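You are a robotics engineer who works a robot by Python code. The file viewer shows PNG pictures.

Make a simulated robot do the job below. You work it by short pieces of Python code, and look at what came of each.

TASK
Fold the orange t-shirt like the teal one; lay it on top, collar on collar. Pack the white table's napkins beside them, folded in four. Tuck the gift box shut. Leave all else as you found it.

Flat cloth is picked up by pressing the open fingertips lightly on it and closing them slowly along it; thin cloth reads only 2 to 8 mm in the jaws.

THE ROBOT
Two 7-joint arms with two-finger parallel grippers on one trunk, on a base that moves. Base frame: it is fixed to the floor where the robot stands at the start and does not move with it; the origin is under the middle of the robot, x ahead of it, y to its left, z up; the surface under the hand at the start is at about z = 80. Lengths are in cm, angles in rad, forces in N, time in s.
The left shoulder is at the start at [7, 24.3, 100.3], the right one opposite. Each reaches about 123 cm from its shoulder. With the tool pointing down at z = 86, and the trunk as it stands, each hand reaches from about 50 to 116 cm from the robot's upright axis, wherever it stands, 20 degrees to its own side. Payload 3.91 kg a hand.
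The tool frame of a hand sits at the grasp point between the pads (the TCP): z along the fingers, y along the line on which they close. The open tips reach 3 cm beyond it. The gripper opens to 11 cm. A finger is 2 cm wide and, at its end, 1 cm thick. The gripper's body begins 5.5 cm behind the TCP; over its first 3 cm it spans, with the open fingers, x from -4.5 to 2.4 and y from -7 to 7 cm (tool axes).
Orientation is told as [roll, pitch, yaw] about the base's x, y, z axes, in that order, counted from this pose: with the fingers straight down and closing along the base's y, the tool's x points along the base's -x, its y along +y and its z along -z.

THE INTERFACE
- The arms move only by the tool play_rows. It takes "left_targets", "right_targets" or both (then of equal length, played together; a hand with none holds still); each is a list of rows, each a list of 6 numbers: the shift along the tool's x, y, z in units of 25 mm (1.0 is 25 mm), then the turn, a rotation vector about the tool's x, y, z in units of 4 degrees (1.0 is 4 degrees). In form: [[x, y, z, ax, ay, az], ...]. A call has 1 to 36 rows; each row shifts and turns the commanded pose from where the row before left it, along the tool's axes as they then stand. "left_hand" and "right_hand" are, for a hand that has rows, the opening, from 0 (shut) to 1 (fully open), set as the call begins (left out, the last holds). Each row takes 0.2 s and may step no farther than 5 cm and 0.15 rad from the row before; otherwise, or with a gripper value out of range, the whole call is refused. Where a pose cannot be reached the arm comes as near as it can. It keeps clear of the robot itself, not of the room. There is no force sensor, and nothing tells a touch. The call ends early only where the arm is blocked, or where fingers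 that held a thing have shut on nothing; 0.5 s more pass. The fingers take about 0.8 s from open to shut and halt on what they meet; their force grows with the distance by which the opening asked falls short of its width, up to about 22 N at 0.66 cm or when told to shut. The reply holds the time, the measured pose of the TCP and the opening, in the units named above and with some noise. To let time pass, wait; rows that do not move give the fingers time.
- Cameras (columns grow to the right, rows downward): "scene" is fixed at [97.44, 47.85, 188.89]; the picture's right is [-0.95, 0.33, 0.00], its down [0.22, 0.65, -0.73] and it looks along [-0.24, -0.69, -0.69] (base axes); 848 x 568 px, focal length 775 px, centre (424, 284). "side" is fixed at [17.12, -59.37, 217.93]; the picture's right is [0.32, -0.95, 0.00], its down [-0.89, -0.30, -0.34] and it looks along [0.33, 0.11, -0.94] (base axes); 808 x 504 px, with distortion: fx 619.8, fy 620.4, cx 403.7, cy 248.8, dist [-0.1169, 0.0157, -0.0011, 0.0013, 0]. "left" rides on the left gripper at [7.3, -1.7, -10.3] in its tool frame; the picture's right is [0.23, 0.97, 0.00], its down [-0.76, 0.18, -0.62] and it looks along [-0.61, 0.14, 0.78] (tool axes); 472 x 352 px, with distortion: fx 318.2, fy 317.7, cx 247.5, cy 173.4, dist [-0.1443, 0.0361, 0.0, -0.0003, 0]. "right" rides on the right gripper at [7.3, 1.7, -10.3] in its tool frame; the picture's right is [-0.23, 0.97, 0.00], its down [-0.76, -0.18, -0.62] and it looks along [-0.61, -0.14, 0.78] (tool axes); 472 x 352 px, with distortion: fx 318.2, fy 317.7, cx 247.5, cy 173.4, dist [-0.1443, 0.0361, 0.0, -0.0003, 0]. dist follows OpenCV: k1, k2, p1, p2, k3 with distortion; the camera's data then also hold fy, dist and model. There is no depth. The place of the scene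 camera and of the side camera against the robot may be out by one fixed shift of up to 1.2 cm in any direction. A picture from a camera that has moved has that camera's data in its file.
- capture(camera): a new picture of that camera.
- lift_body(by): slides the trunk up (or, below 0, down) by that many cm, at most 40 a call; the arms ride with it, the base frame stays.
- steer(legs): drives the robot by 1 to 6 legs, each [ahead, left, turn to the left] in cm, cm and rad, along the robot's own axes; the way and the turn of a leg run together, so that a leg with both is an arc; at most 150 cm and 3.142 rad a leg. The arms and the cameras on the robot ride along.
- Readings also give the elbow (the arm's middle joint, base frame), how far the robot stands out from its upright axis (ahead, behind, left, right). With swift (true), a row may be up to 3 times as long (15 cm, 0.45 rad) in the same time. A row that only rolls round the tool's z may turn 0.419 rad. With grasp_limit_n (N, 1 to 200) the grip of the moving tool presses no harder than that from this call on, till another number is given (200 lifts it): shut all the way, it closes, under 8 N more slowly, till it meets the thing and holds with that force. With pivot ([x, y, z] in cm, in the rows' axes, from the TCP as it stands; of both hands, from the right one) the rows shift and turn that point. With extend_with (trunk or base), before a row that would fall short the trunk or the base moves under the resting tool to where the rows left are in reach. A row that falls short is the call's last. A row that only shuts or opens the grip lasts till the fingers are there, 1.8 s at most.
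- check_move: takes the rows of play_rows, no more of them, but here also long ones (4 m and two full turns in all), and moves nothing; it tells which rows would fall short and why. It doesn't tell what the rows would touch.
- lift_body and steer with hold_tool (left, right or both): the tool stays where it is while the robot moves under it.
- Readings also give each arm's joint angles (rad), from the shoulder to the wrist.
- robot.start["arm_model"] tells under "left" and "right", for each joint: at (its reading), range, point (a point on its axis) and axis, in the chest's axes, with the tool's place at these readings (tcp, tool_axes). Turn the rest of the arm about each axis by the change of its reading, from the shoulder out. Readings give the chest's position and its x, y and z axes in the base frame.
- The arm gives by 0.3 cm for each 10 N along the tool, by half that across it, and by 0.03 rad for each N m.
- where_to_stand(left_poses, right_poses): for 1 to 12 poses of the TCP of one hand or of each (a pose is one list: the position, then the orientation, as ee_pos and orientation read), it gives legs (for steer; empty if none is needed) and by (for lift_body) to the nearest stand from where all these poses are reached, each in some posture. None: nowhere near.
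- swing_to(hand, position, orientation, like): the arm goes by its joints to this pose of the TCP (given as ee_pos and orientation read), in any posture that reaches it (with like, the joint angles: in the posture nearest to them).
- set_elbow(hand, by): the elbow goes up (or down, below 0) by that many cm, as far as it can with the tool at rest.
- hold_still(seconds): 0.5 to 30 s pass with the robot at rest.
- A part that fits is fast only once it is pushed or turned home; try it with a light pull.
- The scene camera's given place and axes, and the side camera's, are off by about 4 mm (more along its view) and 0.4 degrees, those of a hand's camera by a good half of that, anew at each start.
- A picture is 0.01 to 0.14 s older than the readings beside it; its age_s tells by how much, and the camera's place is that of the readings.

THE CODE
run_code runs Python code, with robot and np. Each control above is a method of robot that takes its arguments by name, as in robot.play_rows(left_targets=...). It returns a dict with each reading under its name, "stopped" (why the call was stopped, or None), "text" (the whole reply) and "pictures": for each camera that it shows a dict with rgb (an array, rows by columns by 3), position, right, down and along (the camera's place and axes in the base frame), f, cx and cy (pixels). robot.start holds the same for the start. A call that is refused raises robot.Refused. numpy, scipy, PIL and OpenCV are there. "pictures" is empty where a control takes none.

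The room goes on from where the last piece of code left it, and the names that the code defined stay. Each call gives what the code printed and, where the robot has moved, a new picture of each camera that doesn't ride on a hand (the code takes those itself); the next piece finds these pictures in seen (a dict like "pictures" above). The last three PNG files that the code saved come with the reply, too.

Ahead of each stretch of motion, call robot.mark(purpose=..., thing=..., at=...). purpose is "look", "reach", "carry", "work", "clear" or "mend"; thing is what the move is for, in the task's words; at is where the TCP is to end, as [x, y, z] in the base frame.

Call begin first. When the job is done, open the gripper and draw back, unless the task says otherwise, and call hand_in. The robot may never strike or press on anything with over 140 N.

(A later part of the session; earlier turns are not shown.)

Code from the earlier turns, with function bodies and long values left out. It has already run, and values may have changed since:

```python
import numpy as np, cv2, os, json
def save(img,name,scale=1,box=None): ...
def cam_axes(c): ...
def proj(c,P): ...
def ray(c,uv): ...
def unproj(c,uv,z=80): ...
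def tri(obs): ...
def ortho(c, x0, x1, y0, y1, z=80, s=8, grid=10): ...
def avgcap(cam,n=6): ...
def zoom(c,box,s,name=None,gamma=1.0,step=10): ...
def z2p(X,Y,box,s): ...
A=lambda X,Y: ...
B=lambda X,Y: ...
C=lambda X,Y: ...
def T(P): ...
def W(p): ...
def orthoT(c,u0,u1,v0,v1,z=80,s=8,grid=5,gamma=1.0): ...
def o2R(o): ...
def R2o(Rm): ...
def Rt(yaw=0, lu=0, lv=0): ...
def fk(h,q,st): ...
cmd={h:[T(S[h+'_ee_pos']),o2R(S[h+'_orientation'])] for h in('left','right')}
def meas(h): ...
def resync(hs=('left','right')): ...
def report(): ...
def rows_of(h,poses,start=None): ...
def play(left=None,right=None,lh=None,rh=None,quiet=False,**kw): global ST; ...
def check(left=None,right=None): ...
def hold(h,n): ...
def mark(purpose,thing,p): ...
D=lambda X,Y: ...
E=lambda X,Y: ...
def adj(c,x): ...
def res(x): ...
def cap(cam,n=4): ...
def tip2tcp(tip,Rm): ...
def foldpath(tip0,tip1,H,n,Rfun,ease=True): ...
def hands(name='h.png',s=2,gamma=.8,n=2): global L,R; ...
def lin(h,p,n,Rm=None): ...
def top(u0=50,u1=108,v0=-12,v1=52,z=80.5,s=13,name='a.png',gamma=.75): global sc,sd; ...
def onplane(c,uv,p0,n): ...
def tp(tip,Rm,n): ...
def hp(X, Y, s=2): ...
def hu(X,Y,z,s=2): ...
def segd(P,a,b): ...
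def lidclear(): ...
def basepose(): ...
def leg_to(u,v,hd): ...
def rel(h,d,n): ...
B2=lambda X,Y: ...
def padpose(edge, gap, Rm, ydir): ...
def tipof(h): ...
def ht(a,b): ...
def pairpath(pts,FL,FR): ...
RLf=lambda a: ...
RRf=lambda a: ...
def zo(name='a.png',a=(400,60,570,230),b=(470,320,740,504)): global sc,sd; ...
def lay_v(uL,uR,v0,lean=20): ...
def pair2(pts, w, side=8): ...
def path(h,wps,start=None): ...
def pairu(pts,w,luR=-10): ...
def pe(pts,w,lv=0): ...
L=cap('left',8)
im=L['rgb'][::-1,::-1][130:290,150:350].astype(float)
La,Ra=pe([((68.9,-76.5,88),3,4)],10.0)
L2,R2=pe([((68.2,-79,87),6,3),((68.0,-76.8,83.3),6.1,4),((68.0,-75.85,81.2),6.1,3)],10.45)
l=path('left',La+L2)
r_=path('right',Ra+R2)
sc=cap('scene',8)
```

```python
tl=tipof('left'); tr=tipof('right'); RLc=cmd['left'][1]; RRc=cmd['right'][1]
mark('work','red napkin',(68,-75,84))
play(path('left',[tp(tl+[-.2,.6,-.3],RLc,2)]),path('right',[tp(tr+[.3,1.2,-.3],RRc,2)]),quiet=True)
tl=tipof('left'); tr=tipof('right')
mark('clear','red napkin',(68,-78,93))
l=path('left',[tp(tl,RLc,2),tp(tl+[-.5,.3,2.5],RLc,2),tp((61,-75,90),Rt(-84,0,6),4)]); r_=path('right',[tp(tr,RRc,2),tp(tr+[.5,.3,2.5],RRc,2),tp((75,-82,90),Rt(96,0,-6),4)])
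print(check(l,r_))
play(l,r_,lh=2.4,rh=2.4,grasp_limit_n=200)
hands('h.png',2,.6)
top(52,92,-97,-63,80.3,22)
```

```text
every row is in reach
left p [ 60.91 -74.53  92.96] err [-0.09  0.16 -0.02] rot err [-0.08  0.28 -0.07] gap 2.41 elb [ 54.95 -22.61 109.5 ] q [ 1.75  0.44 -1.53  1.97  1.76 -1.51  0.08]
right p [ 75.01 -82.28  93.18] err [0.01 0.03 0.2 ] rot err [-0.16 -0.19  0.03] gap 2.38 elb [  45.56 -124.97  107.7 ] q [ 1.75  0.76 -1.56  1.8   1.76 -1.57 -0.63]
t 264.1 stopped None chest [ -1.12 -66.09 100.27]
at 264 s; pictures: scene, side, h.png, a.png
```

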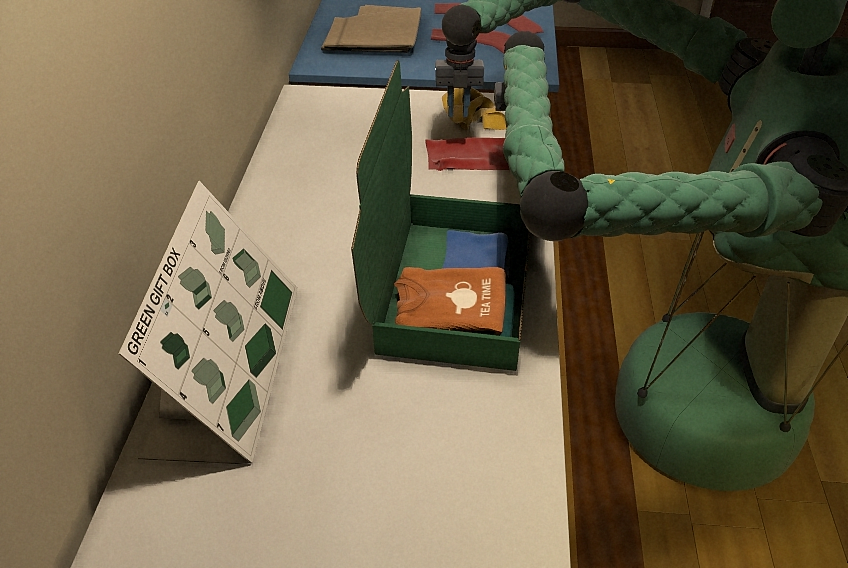

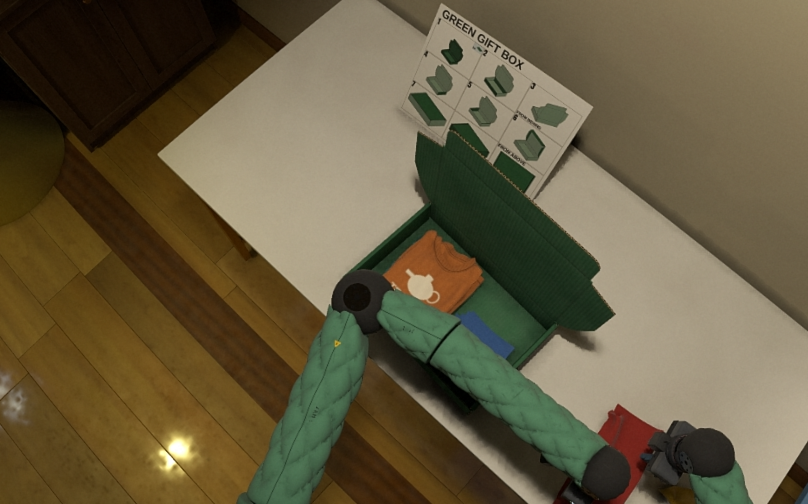

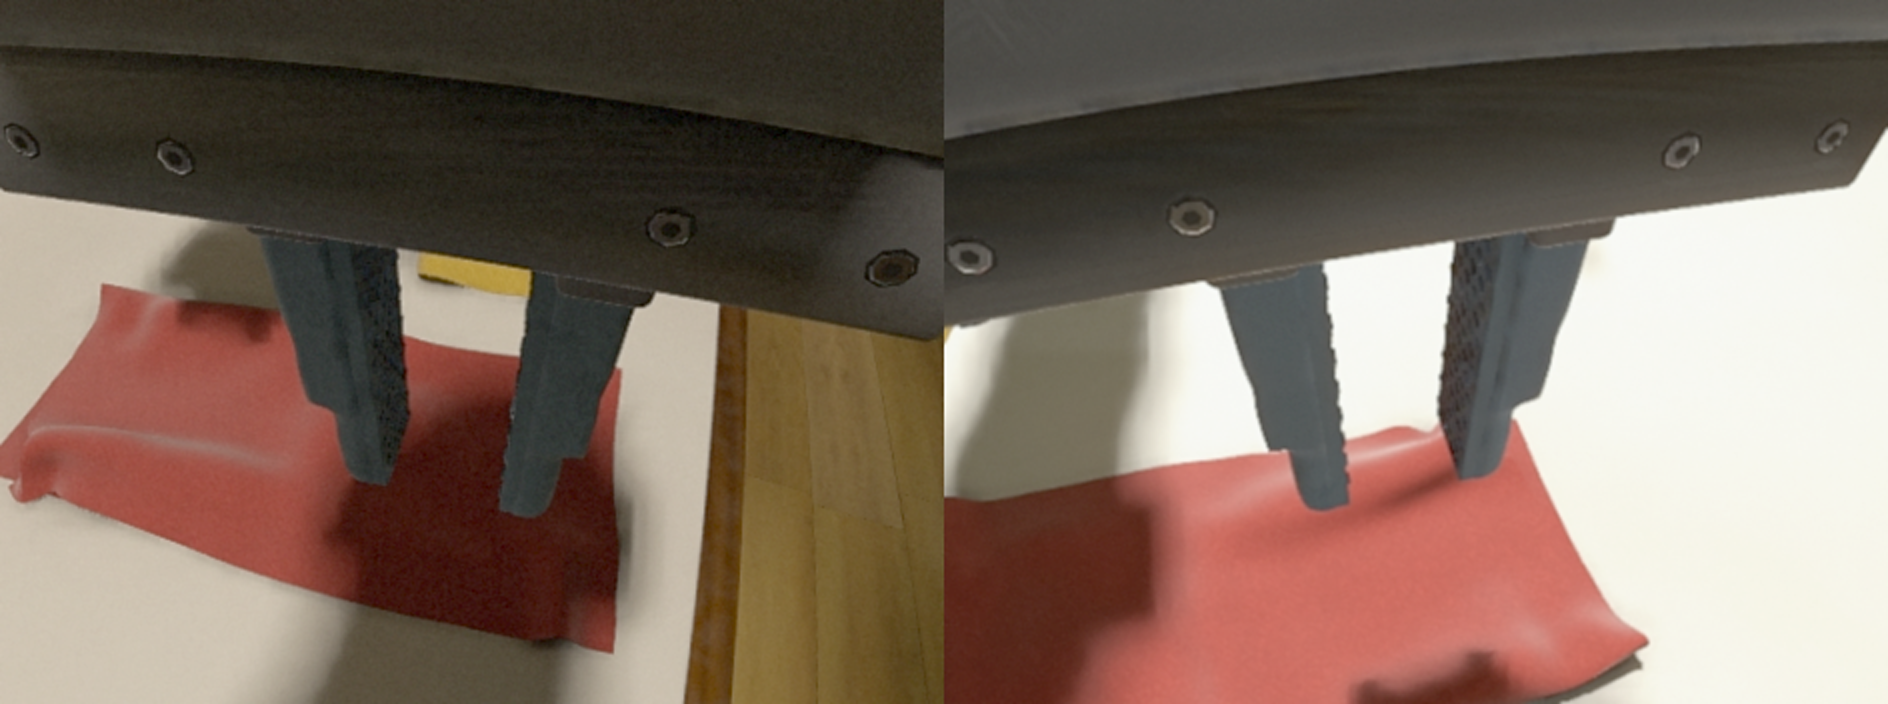

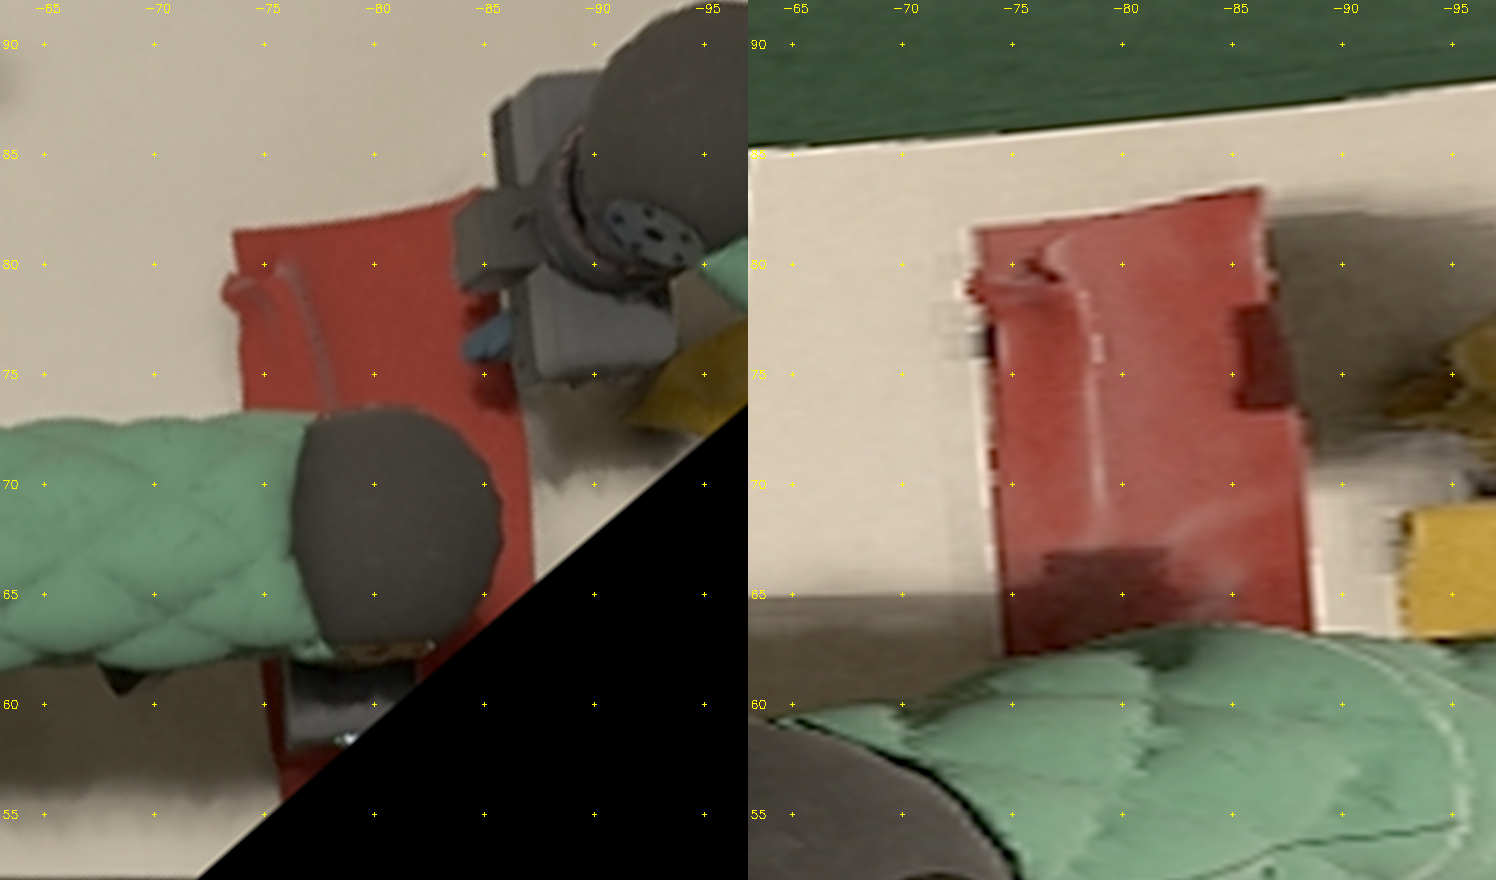

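```python
NLc=hu(613,653,80.2); NRc=hu(621,369,80.9); FRc=ht((103,283),(1647,641))[0]; FLc=hu(1516,421,80.1)
print(NLc,NRc,FRc,FLc)
print('left edge',[hu(x,y,80.2) for x,y in [(200,553),(300,588),(400,613)]],'crease',[hu(x,y,80.7) for x,y in [(275,308),(410,337),(500,356)]])
mL=(NLc+FLc)/2; mR=(NRc+FRc)/2; print(mL,mR,np.degrees(np.arctan2(*(FLc-NLc)[[1,0]])))
yw=5.8; ev=np.array([np.sin(np.radians(yw)),-np.cos(np.radians(yw)),0])
for side in (4,5,6):
    tL=np.array([68.6,-76.6,80.0]); tR=tL+ev*8.8
    NL=Rt(-90+yw,0,side); NR=Rt(90+yw,0,-side)
    l=path('left',[tp(tL+[0,0,3],NL,5),tp(tL,NL,3)]); r_=path('right',[tp(tR+[0,0,3],NR,5),tp(tR,NR,3)])
    print(side,tR,check(l,r_))
```

```text
[ 54.69 -75.5   80.2 ] [ 56.6  -88.57  80.9 ] [ 83.33 -84.59  81.33] [ 81.7 -73.7  80.1]
left edge [array([ 70.16, -73.86,  80.2 ]), array([ 65.96, -74.02,  80.2 ]), array([ 62.21, -74.43,  80.2 ])] crease [array([ 74.01, -86.7 ,  80.7 ]), array([ 66.77, -87.19,  80.7 ]), array([ 62.28, -87.52,  80.7 ])]
[ 68.2  -74.6   80.15] [ 69.97 -86.58  81.12] 3.8028727013968866
4 [ 69.49 -85.35  80.  ] every row is in reach
5 [ 69.49 -85.35  80.  ] every row is in reach
6 [ 69.49 -85.35  80.  ] every row is in reach
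at 264 s; pictures: scene, side
```

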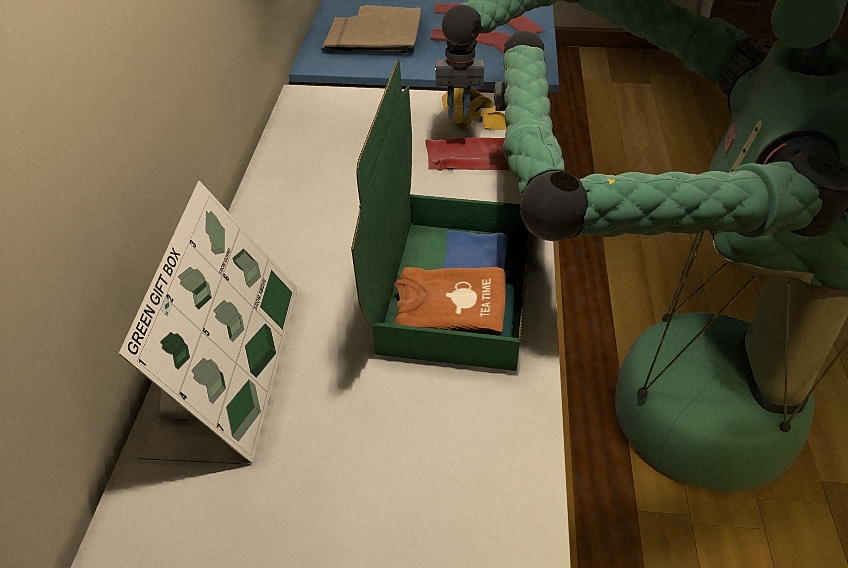

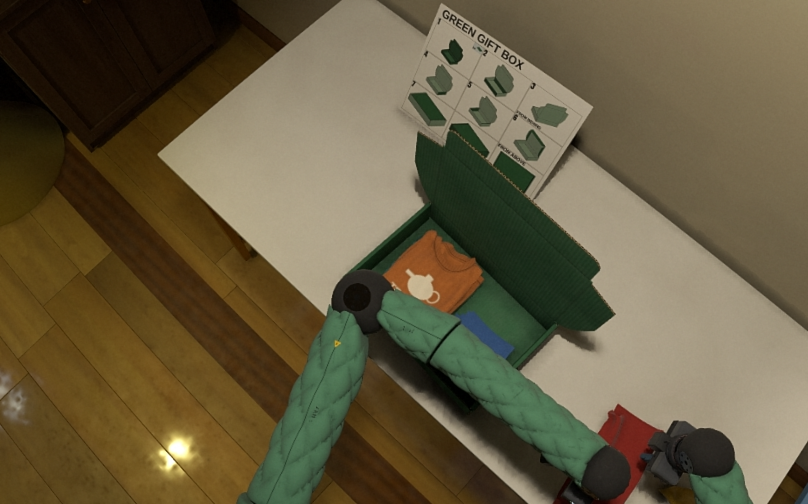

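```python
yw=6.5; side=6
tL=np.array([68.55,-76.8,79.98]); tR=np.array([69.6,-85.5,79.93])
NL=Rt(-90+yw,0,side); NR=Rt(90+yw,0,-side)
l=path('left',[tp(tL+[-.5,.3,3],NL,4),tp(tL,NL,3)]); r_=path('right',[tp(tR+[.5,-.3,3],NR,4),tp(tR,NR,3)])
mark('reach','red napkin',tL+[0,0,3])
play(l,r_,lh=4.6,rh=4.6)
hands('h.png',2,.6)
```

```text
left p [ 68.43 -76.39  83.23] err [-0.12  0.09  0.27] rot err [ 0.21 -0.26  0.01] gap 4.62 elb [ 56.61 -25.37 104.3 ] q [ 1.65  0.38 -1.62  1.8   1.64 -1.43 -0.03]
right p [ 69.55 -85.8   83.24] err [-0.05  0.01  0.33] rot err [-0.16 -0.14  0.05] gap 4.55 elb [  41.68 -129.76  103.1 ] q [ 1.64  0.88 -1.61  1.96  1.66 -1.47 -0.61]
t 265.9 stopped None chest [ -1.21 -66.13 100.53]
at 266 s; pictures: scene, side, h.png
```

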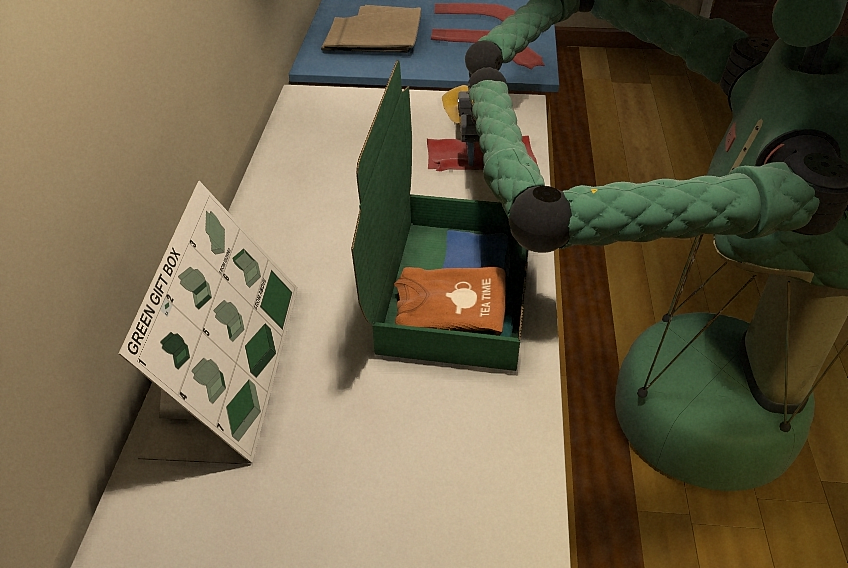

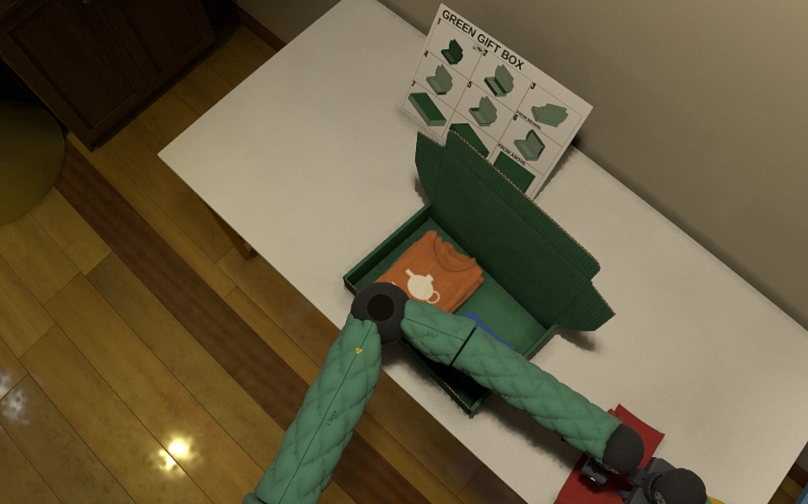

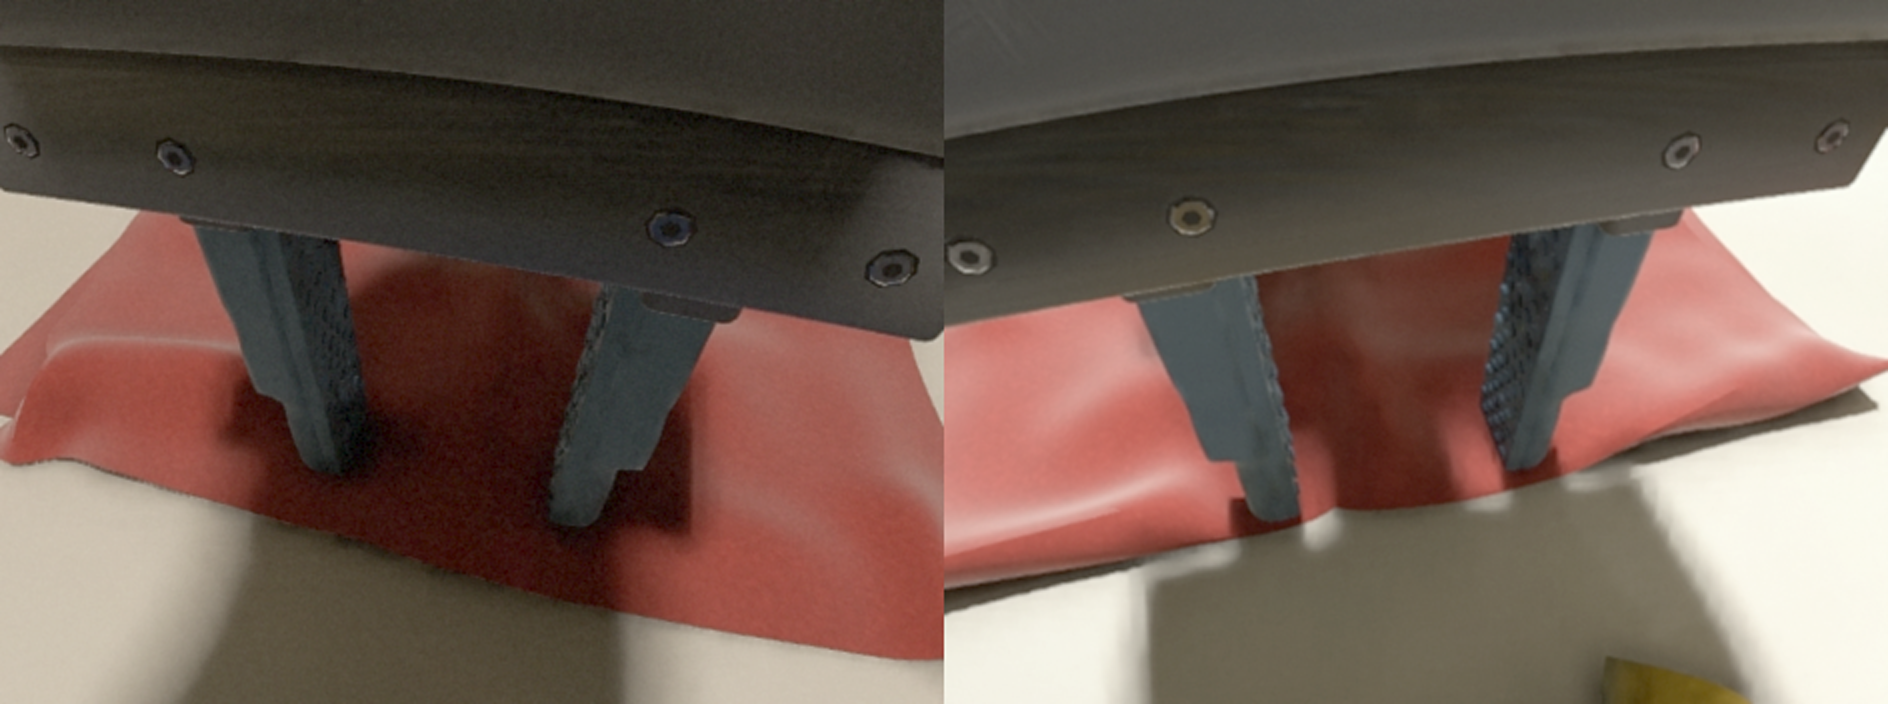

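```python
play(hold('left',16),hold('right',16),lh=0,rh=0,grasp_limit_n=7)
hands('h.png',2,.5)
```

```text
left p [ 68.51 -76.34  83.22] err [-0.04  0.14  0.26] rot err [0.23 0.03 0.15] gap 1.12 elb [ 56.61 -25.37 104.2 ] q [ 1.65  0.38 -1.61  1.8   1.64 -1.44 -0.03]
right p [ 69.56 -85.83  83.24] err [-0.04 -0.01  0.33] rot err [0.04 0.17 0.08] gap 0.63 elb [  41.68 -129.76  103.  ] q [ 1.64  0.88 -1.61  1.96  1.66 -1.47 -0.61]
t 272.1 stopped None chest [ -1.19 -66.13 100.5 ]
at 272 s; pictures: scene, side, h.png
```

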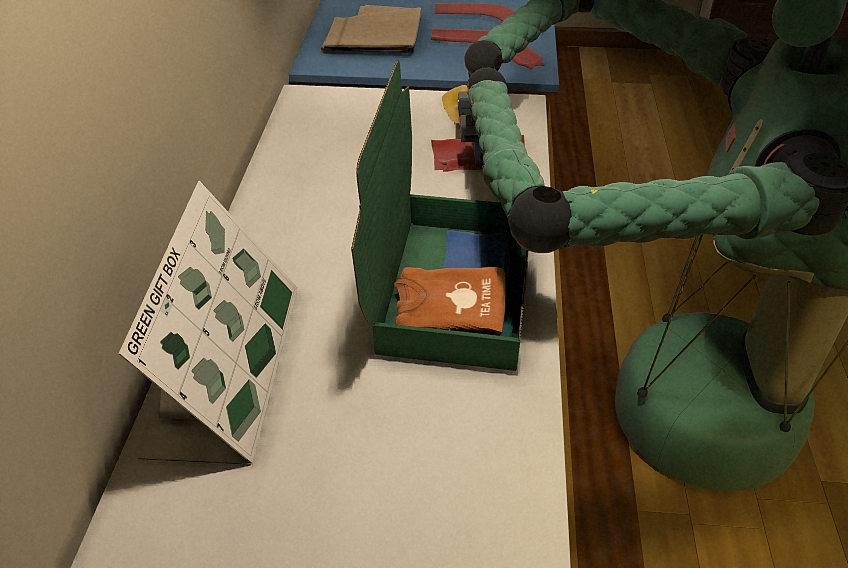

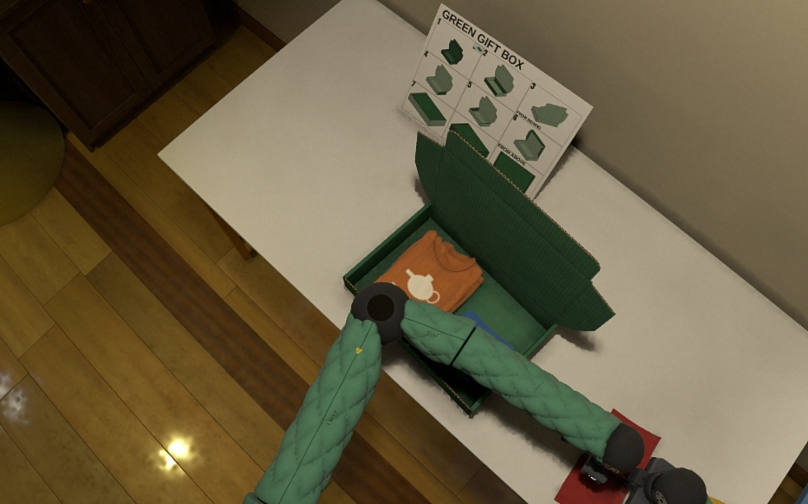

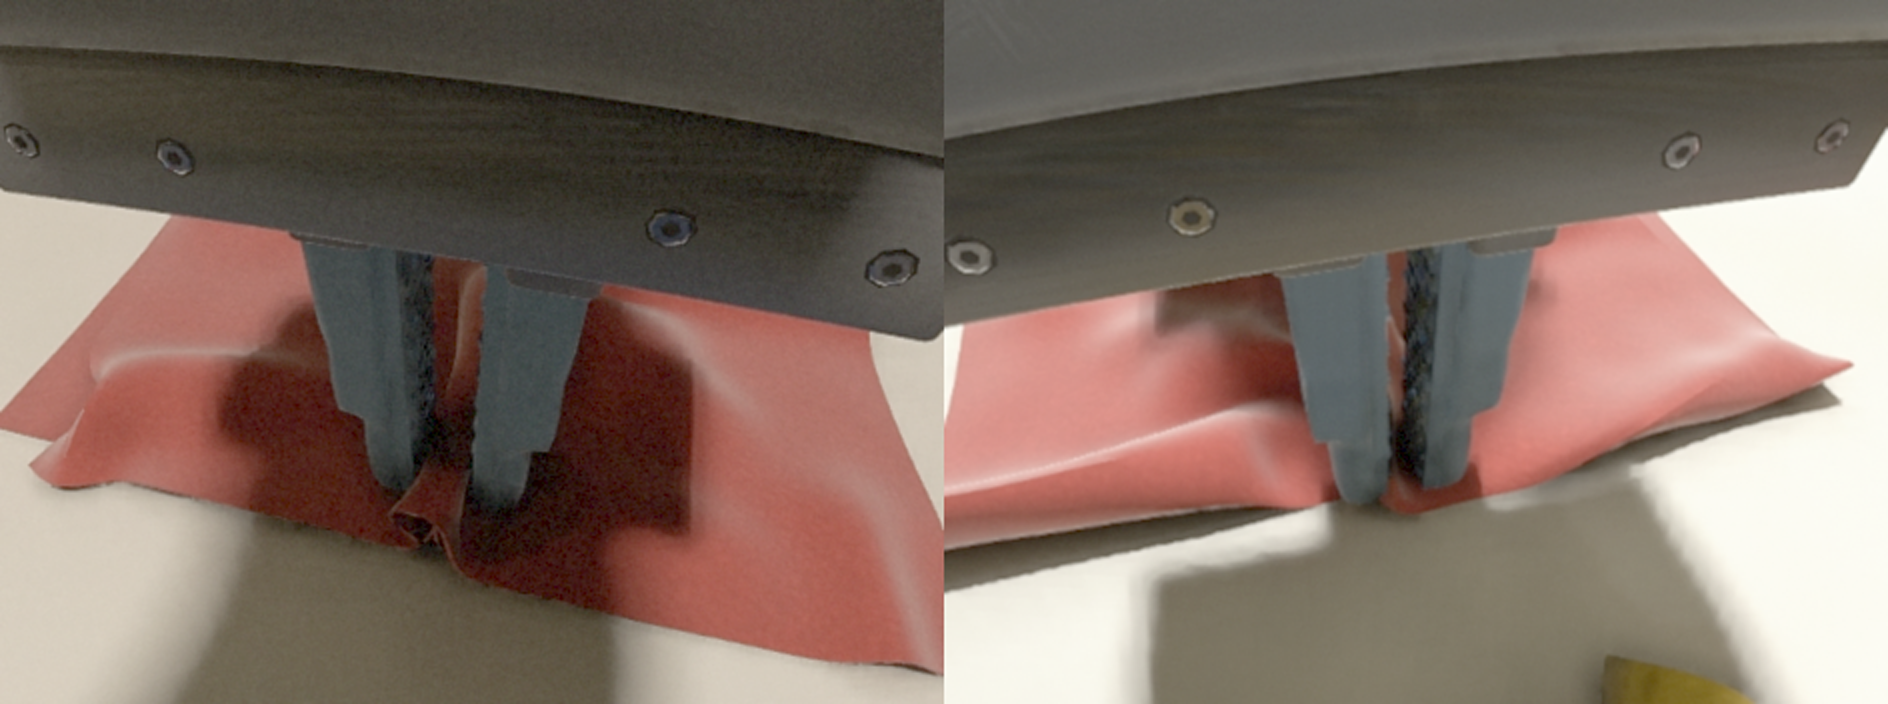

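```python
play(hold('left',2),hold('right',2),lh=0,rh=0,grasp_limit_n=20)
mark('carry','red napkin',(69,-81,90))
play(path('left',[tp(tL+[0,0,1.5],NL,2),tp(tL+[0,0,7],NL,3)]),path('right',[tp(tR+[0,0,1.5],NR,2),tp(tR+[0,0,7],NR,3)]))
hands('h.png',2,.5)
```

```text
left p [ 68.47 -76.34  83.22] err [-0.08  0.15  0.26] rot err [ 0.09 -0.27 -0.28] gap 0.99 elb [ 56.61 -25.37 104.2 ] q [ 1.64  0.38 -1.61  1.8   1.64 -1.44 -0.04]
right p [ 69.57 -85.82  83.24] err [-0.03 -0.01  0.33] rot err [0.04 0.17 0.08] gap 0.63 elb [  41.68 -129.76  103.  ] q [ 1.64  0.88 -1.61  1.96  1.66 -1.47 -0.61]
t 272.9 stopped None chest [ -1.18 -66.13 100.5 ]
left p [ 68.43 -76.41  89.92] err [-0.12  0.07 -0.04] rot err [ 0.06  0.01 -0.37] gap 0.96 elb [ 56.21 -25.44 107.9 ] q [ 1.71  0.38 -1.57  1.79  1.72 -1.49 -0.04]
right p [ 69.66 -85.87  90.06] err [ 0.06 -0.06  0.15] rot err [ 0.18 -0.1   0.05] gap 0.2 elb [  41.51 -129.62  105.9 ] q [ 1.72  0.87 -1.57  1.95  1.74 -1.54 -0.61]
t 274.5 stopped None chest [ -1.1  -66.15 100.44]
at 275 s; pictures: scene, side, h.png
```

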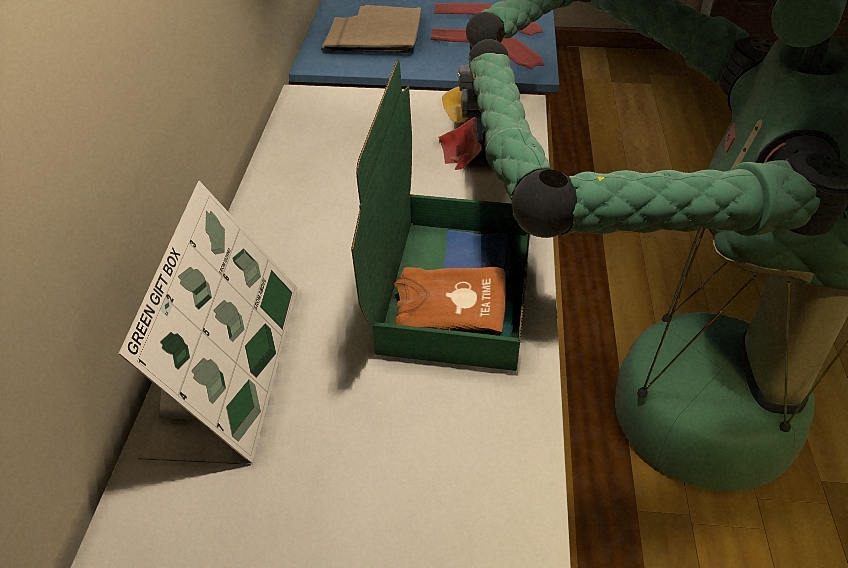

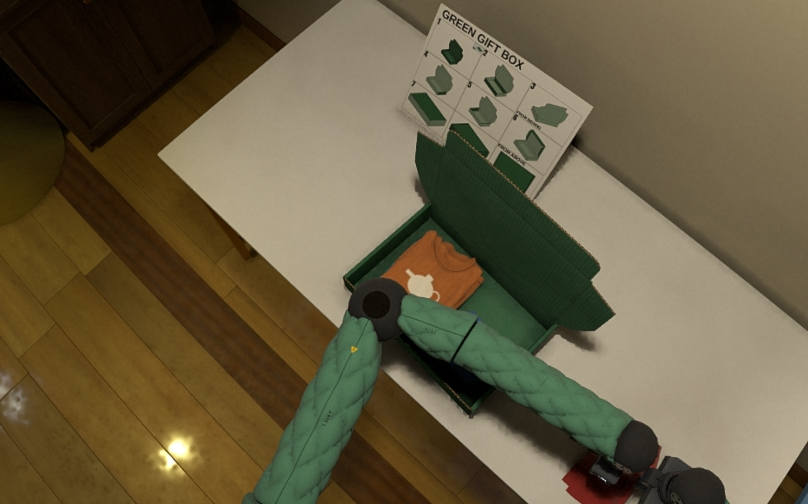

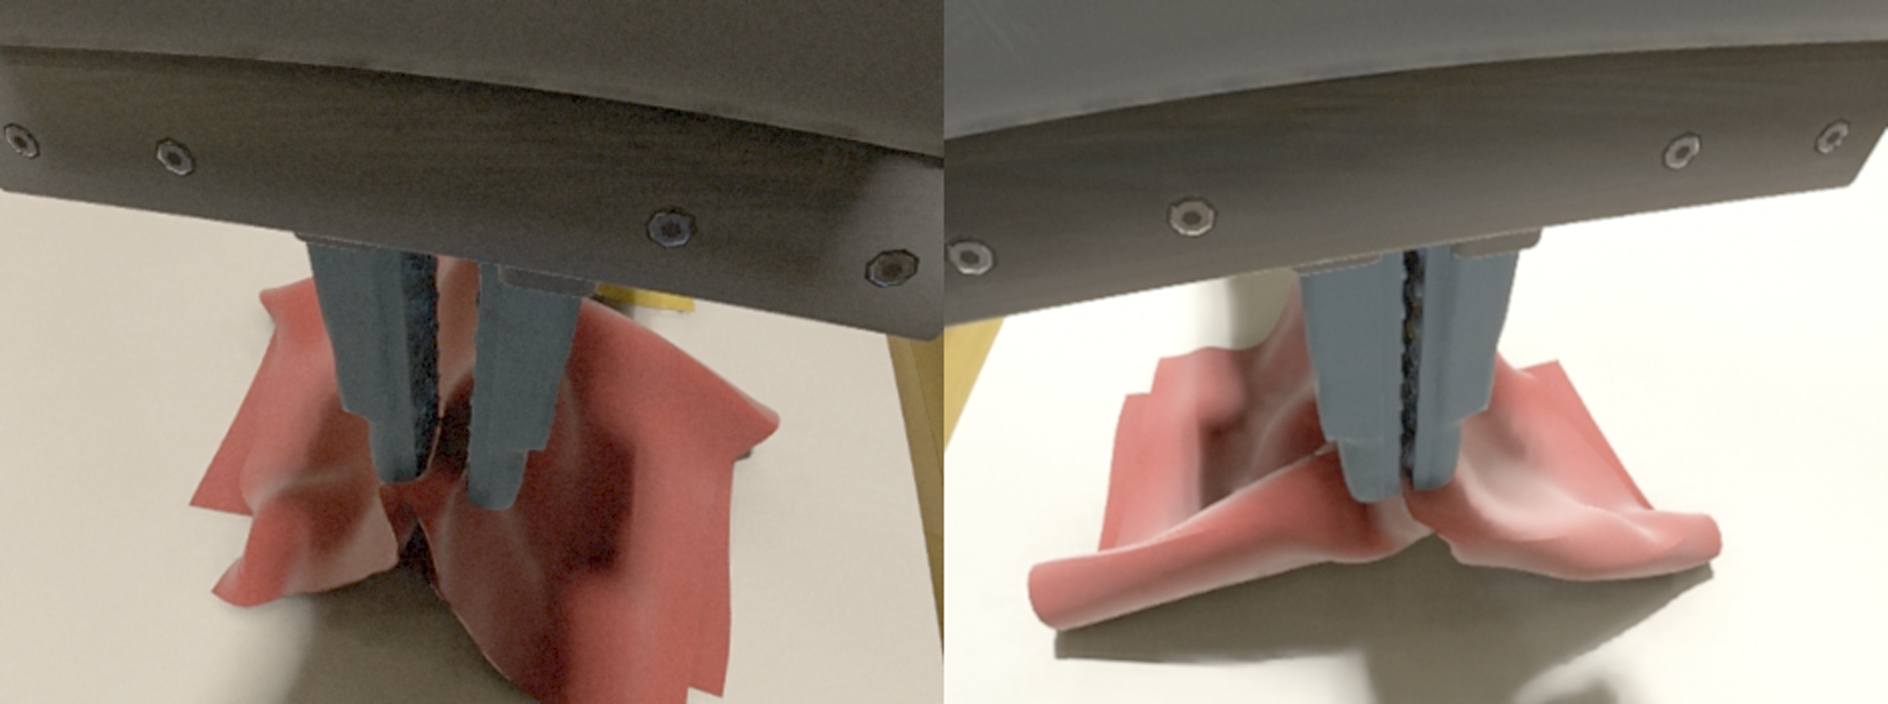

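```python
L=cap('left',10); R=cap('right',6); sc=cap('scene',10)
im=L['rgb'][::-1,::-1][190:352,90:370].astype(float)
save(cv2.resize((255*np.clip(im/120,0,1)**.6).astype(np.uint8),None,fx=5,fy=5,interpolation=cv2.INTER_CUBIC),'a.png')
zoom(sc,(430,110,505,185),11,'b.png',.45)
print('far lower',ht((191,503),(1557,361)),'near lower',ht((723,695),(1127,395)))
```

```text
far lower (array([ 77.77, -76.28,  79.9 ]), array([0.11, 0.11])) near lower (array([ 59.31, -75.93,  79.87]), array([0.1, 0.1]))
at 275 s; pictures: a.png, b.png
```

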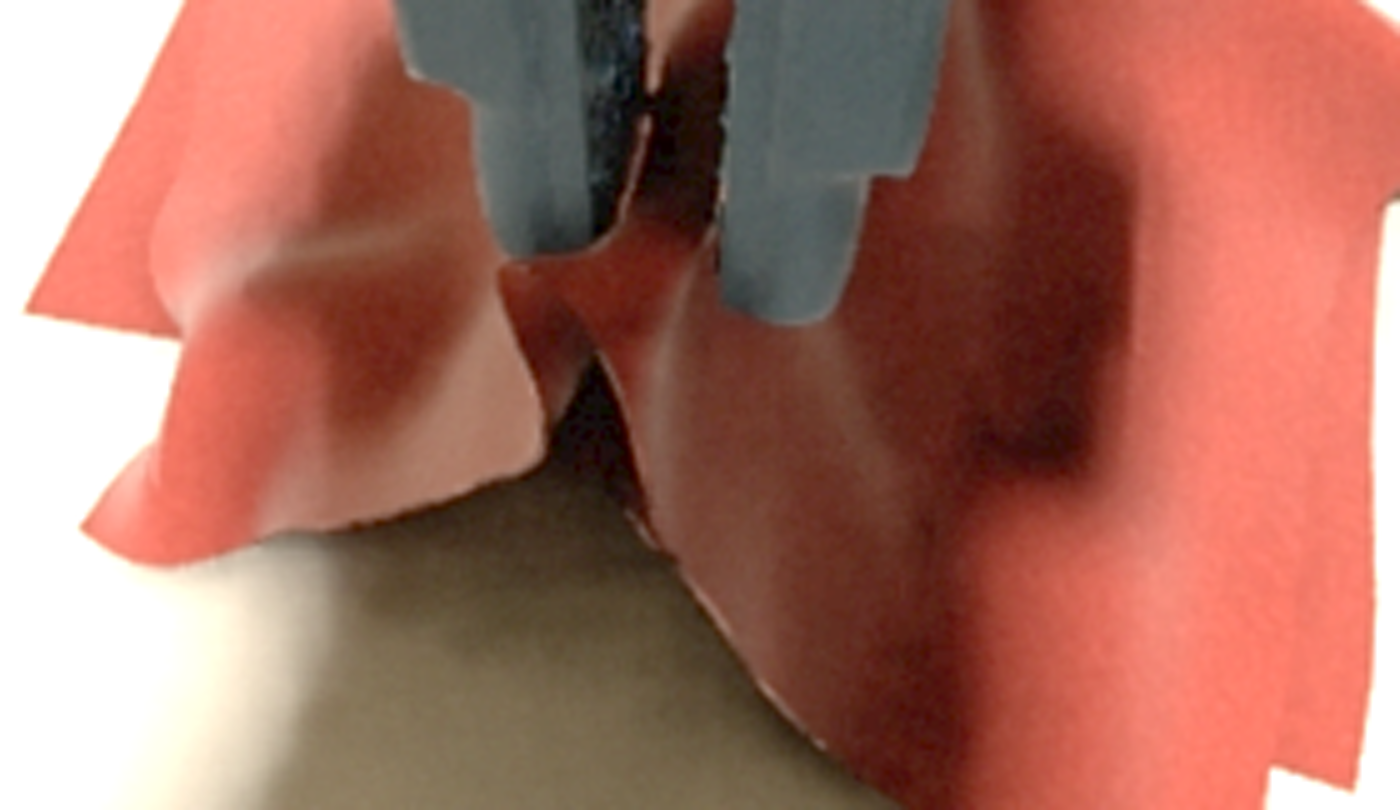

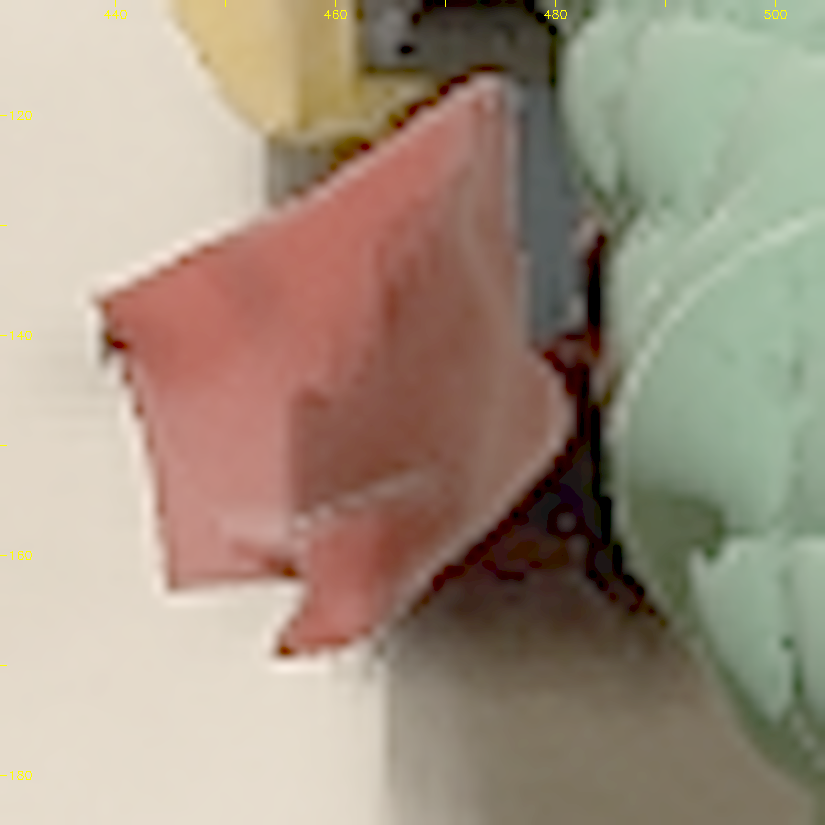

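```python
play(path('left',[tp(tL+[0,1,13.5],NL,4)]),path('right',[tp(tR+[0,1,13.5],NR,4)]))
hands('h.png',2,.5)
zo('a.png',(420,70,540,200),(490,330,740,504))
```

```text
left p [ 68.45 -75.45  96.46] err [-0.1   0.03 -0.  ] rot err [ 0.06  0.01 -0.37] gap 0.96 elb [ 55.52 -24.87 110.7 ] q [ 1.77  0.39 -1.51  1.77  1.78 -1.56 -0.06]
right p [ 69.64 -84.83  96.56] err [ 0.04 -0.01  0.15] rot err [ 0.07 -0.11  0.05] gap 0.2 elb [  42.1  -128.48  108.9 ] q [ 1.79  0.84 -1.54  1.92  1.81 -1.61 -0.6 ]
t 276.1 stopped None chest [ -1.11 -66.14 100.37]
at 276 s; pictures: scene, side, h.png, a.png
```

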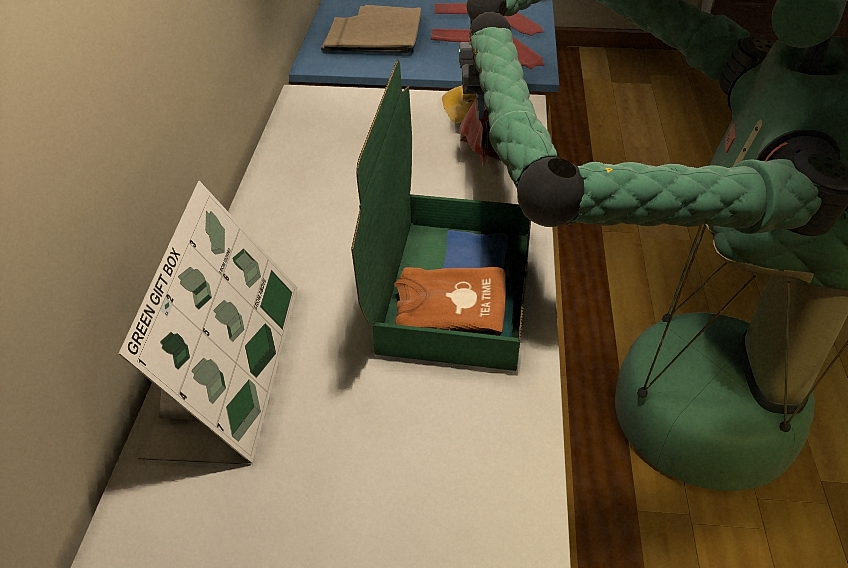

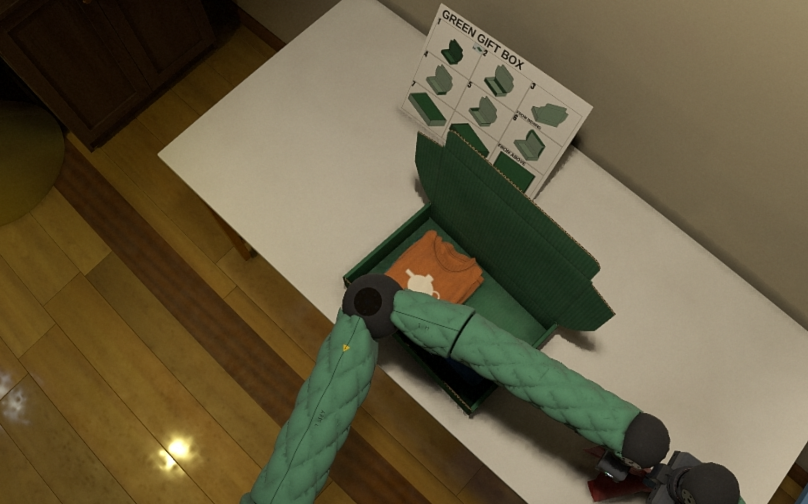

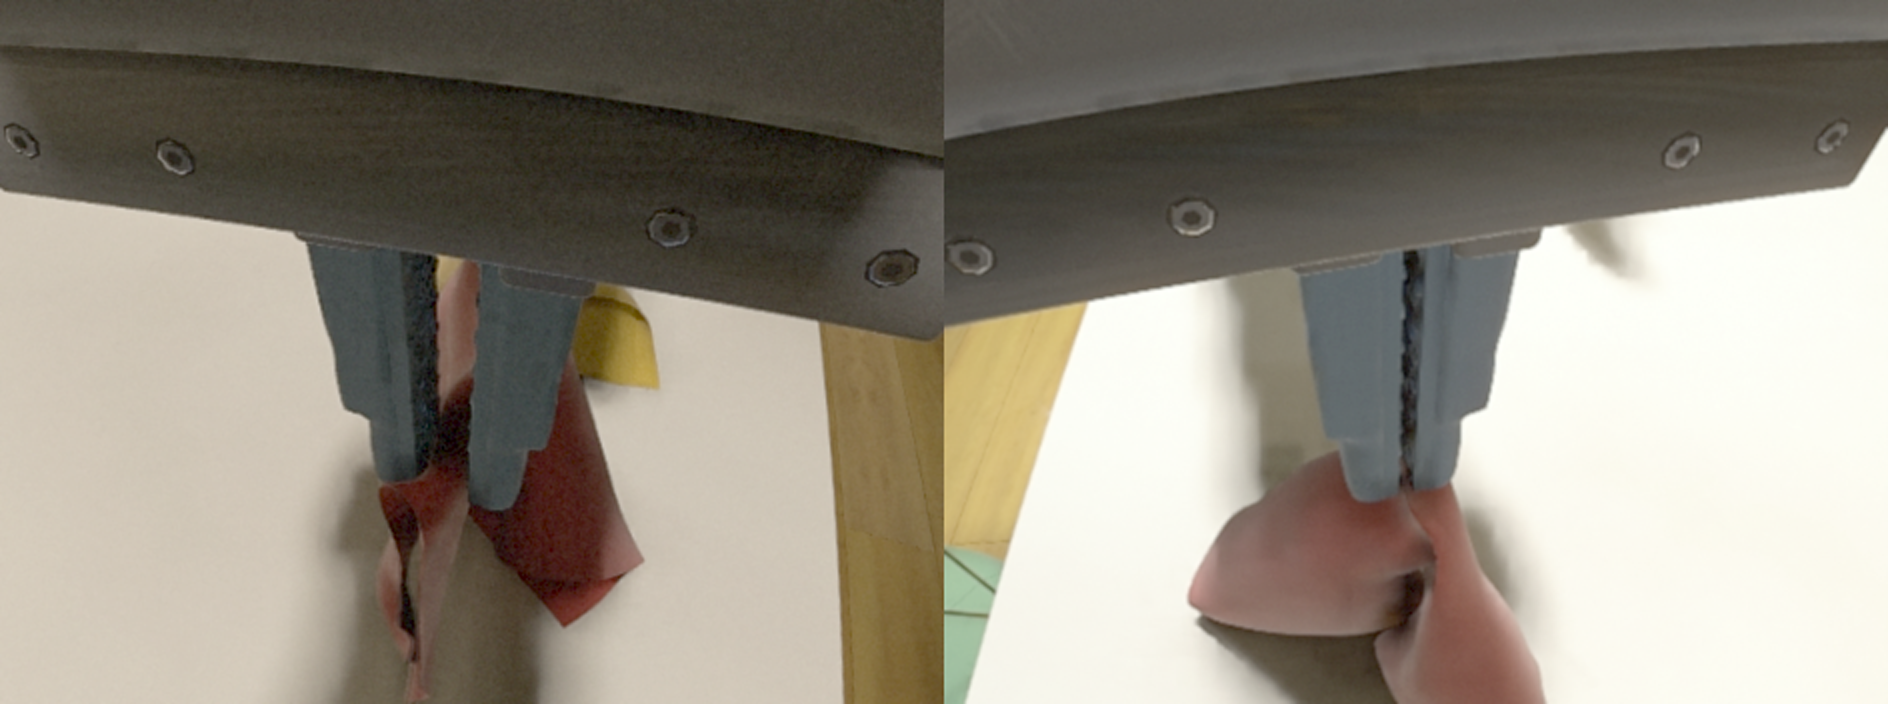

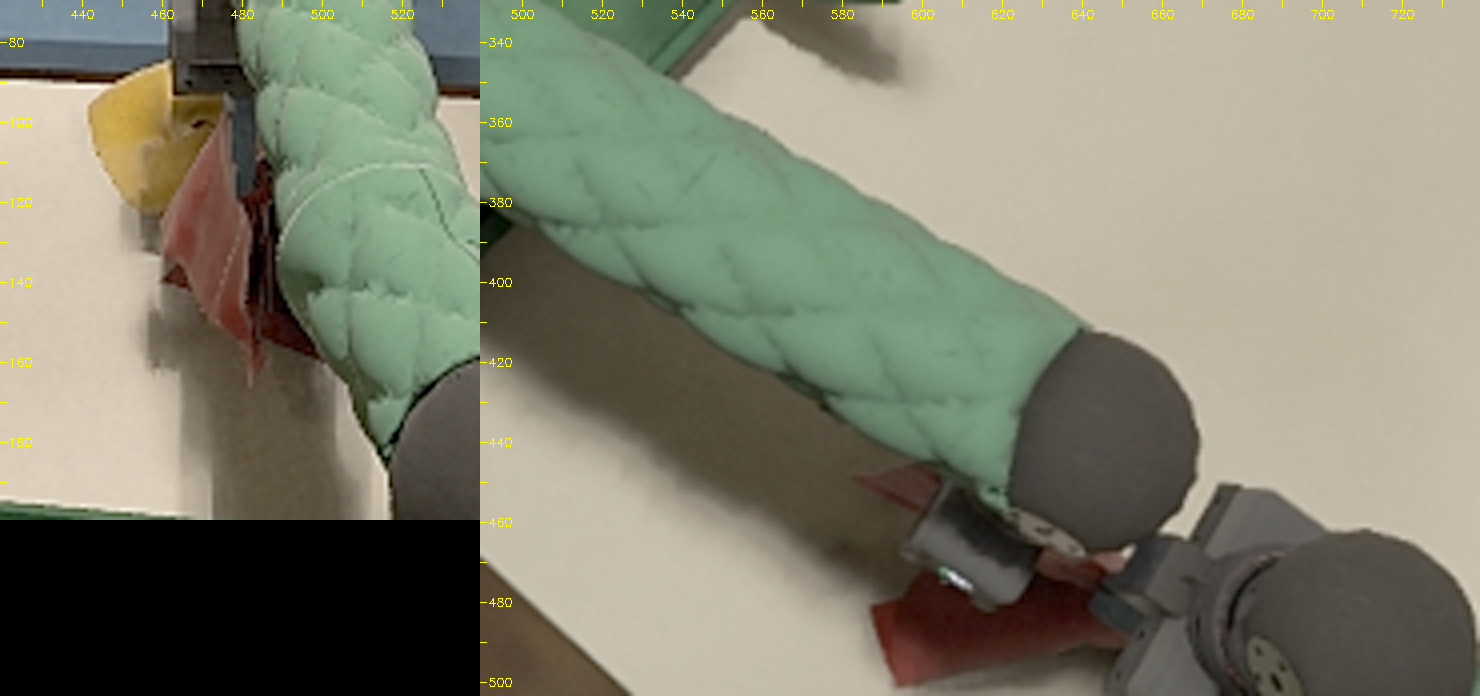

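```python
l,r_=pair2([((71.5,-79.5,91.5),6.5,0,2),((76,-78.5,86.5),6.5,6,3),((79.5,-78,82.3),6.5,10,3)],4.38,side=6)
print(check(l,r_))
mark('mend','red napkin',(80,-78,85.3))
play(l,r_)
lidclear()
hands('h.png',2,.5)
```

```text
every row is in reach
left p [ 79.4  -73.25  85.18] err [-0.13  0.09 -0.06] rot err [0.09 0.09 0.02] gap 0.96 elb [ 57.24 -27.28 103.6 ] q [ 1.63  0.35 -1.57  1.48  1.82 -1.57 -0.32]
right p [ 80.51 -82.65  85.41] err [-0.01  0.01  0.17] rot err [-0.15 -0.32  0.12] gap 0.2 elb [  48.82 -121.44  104.1 ] q [ 1.66  0.67 -1.61  1.59  1.82 -1.61 -0.78]
t 278.5 stopped None chest [ -0.95 -66.09 100.39]
left wrist [ 82.72 -71.3  103.79] forearm axis to lid 8.3
right wrist [ 83.7  -84.57 104.04] forearm axis to lid 26.5
at 279 s; pictures: scene, side, h.png
```

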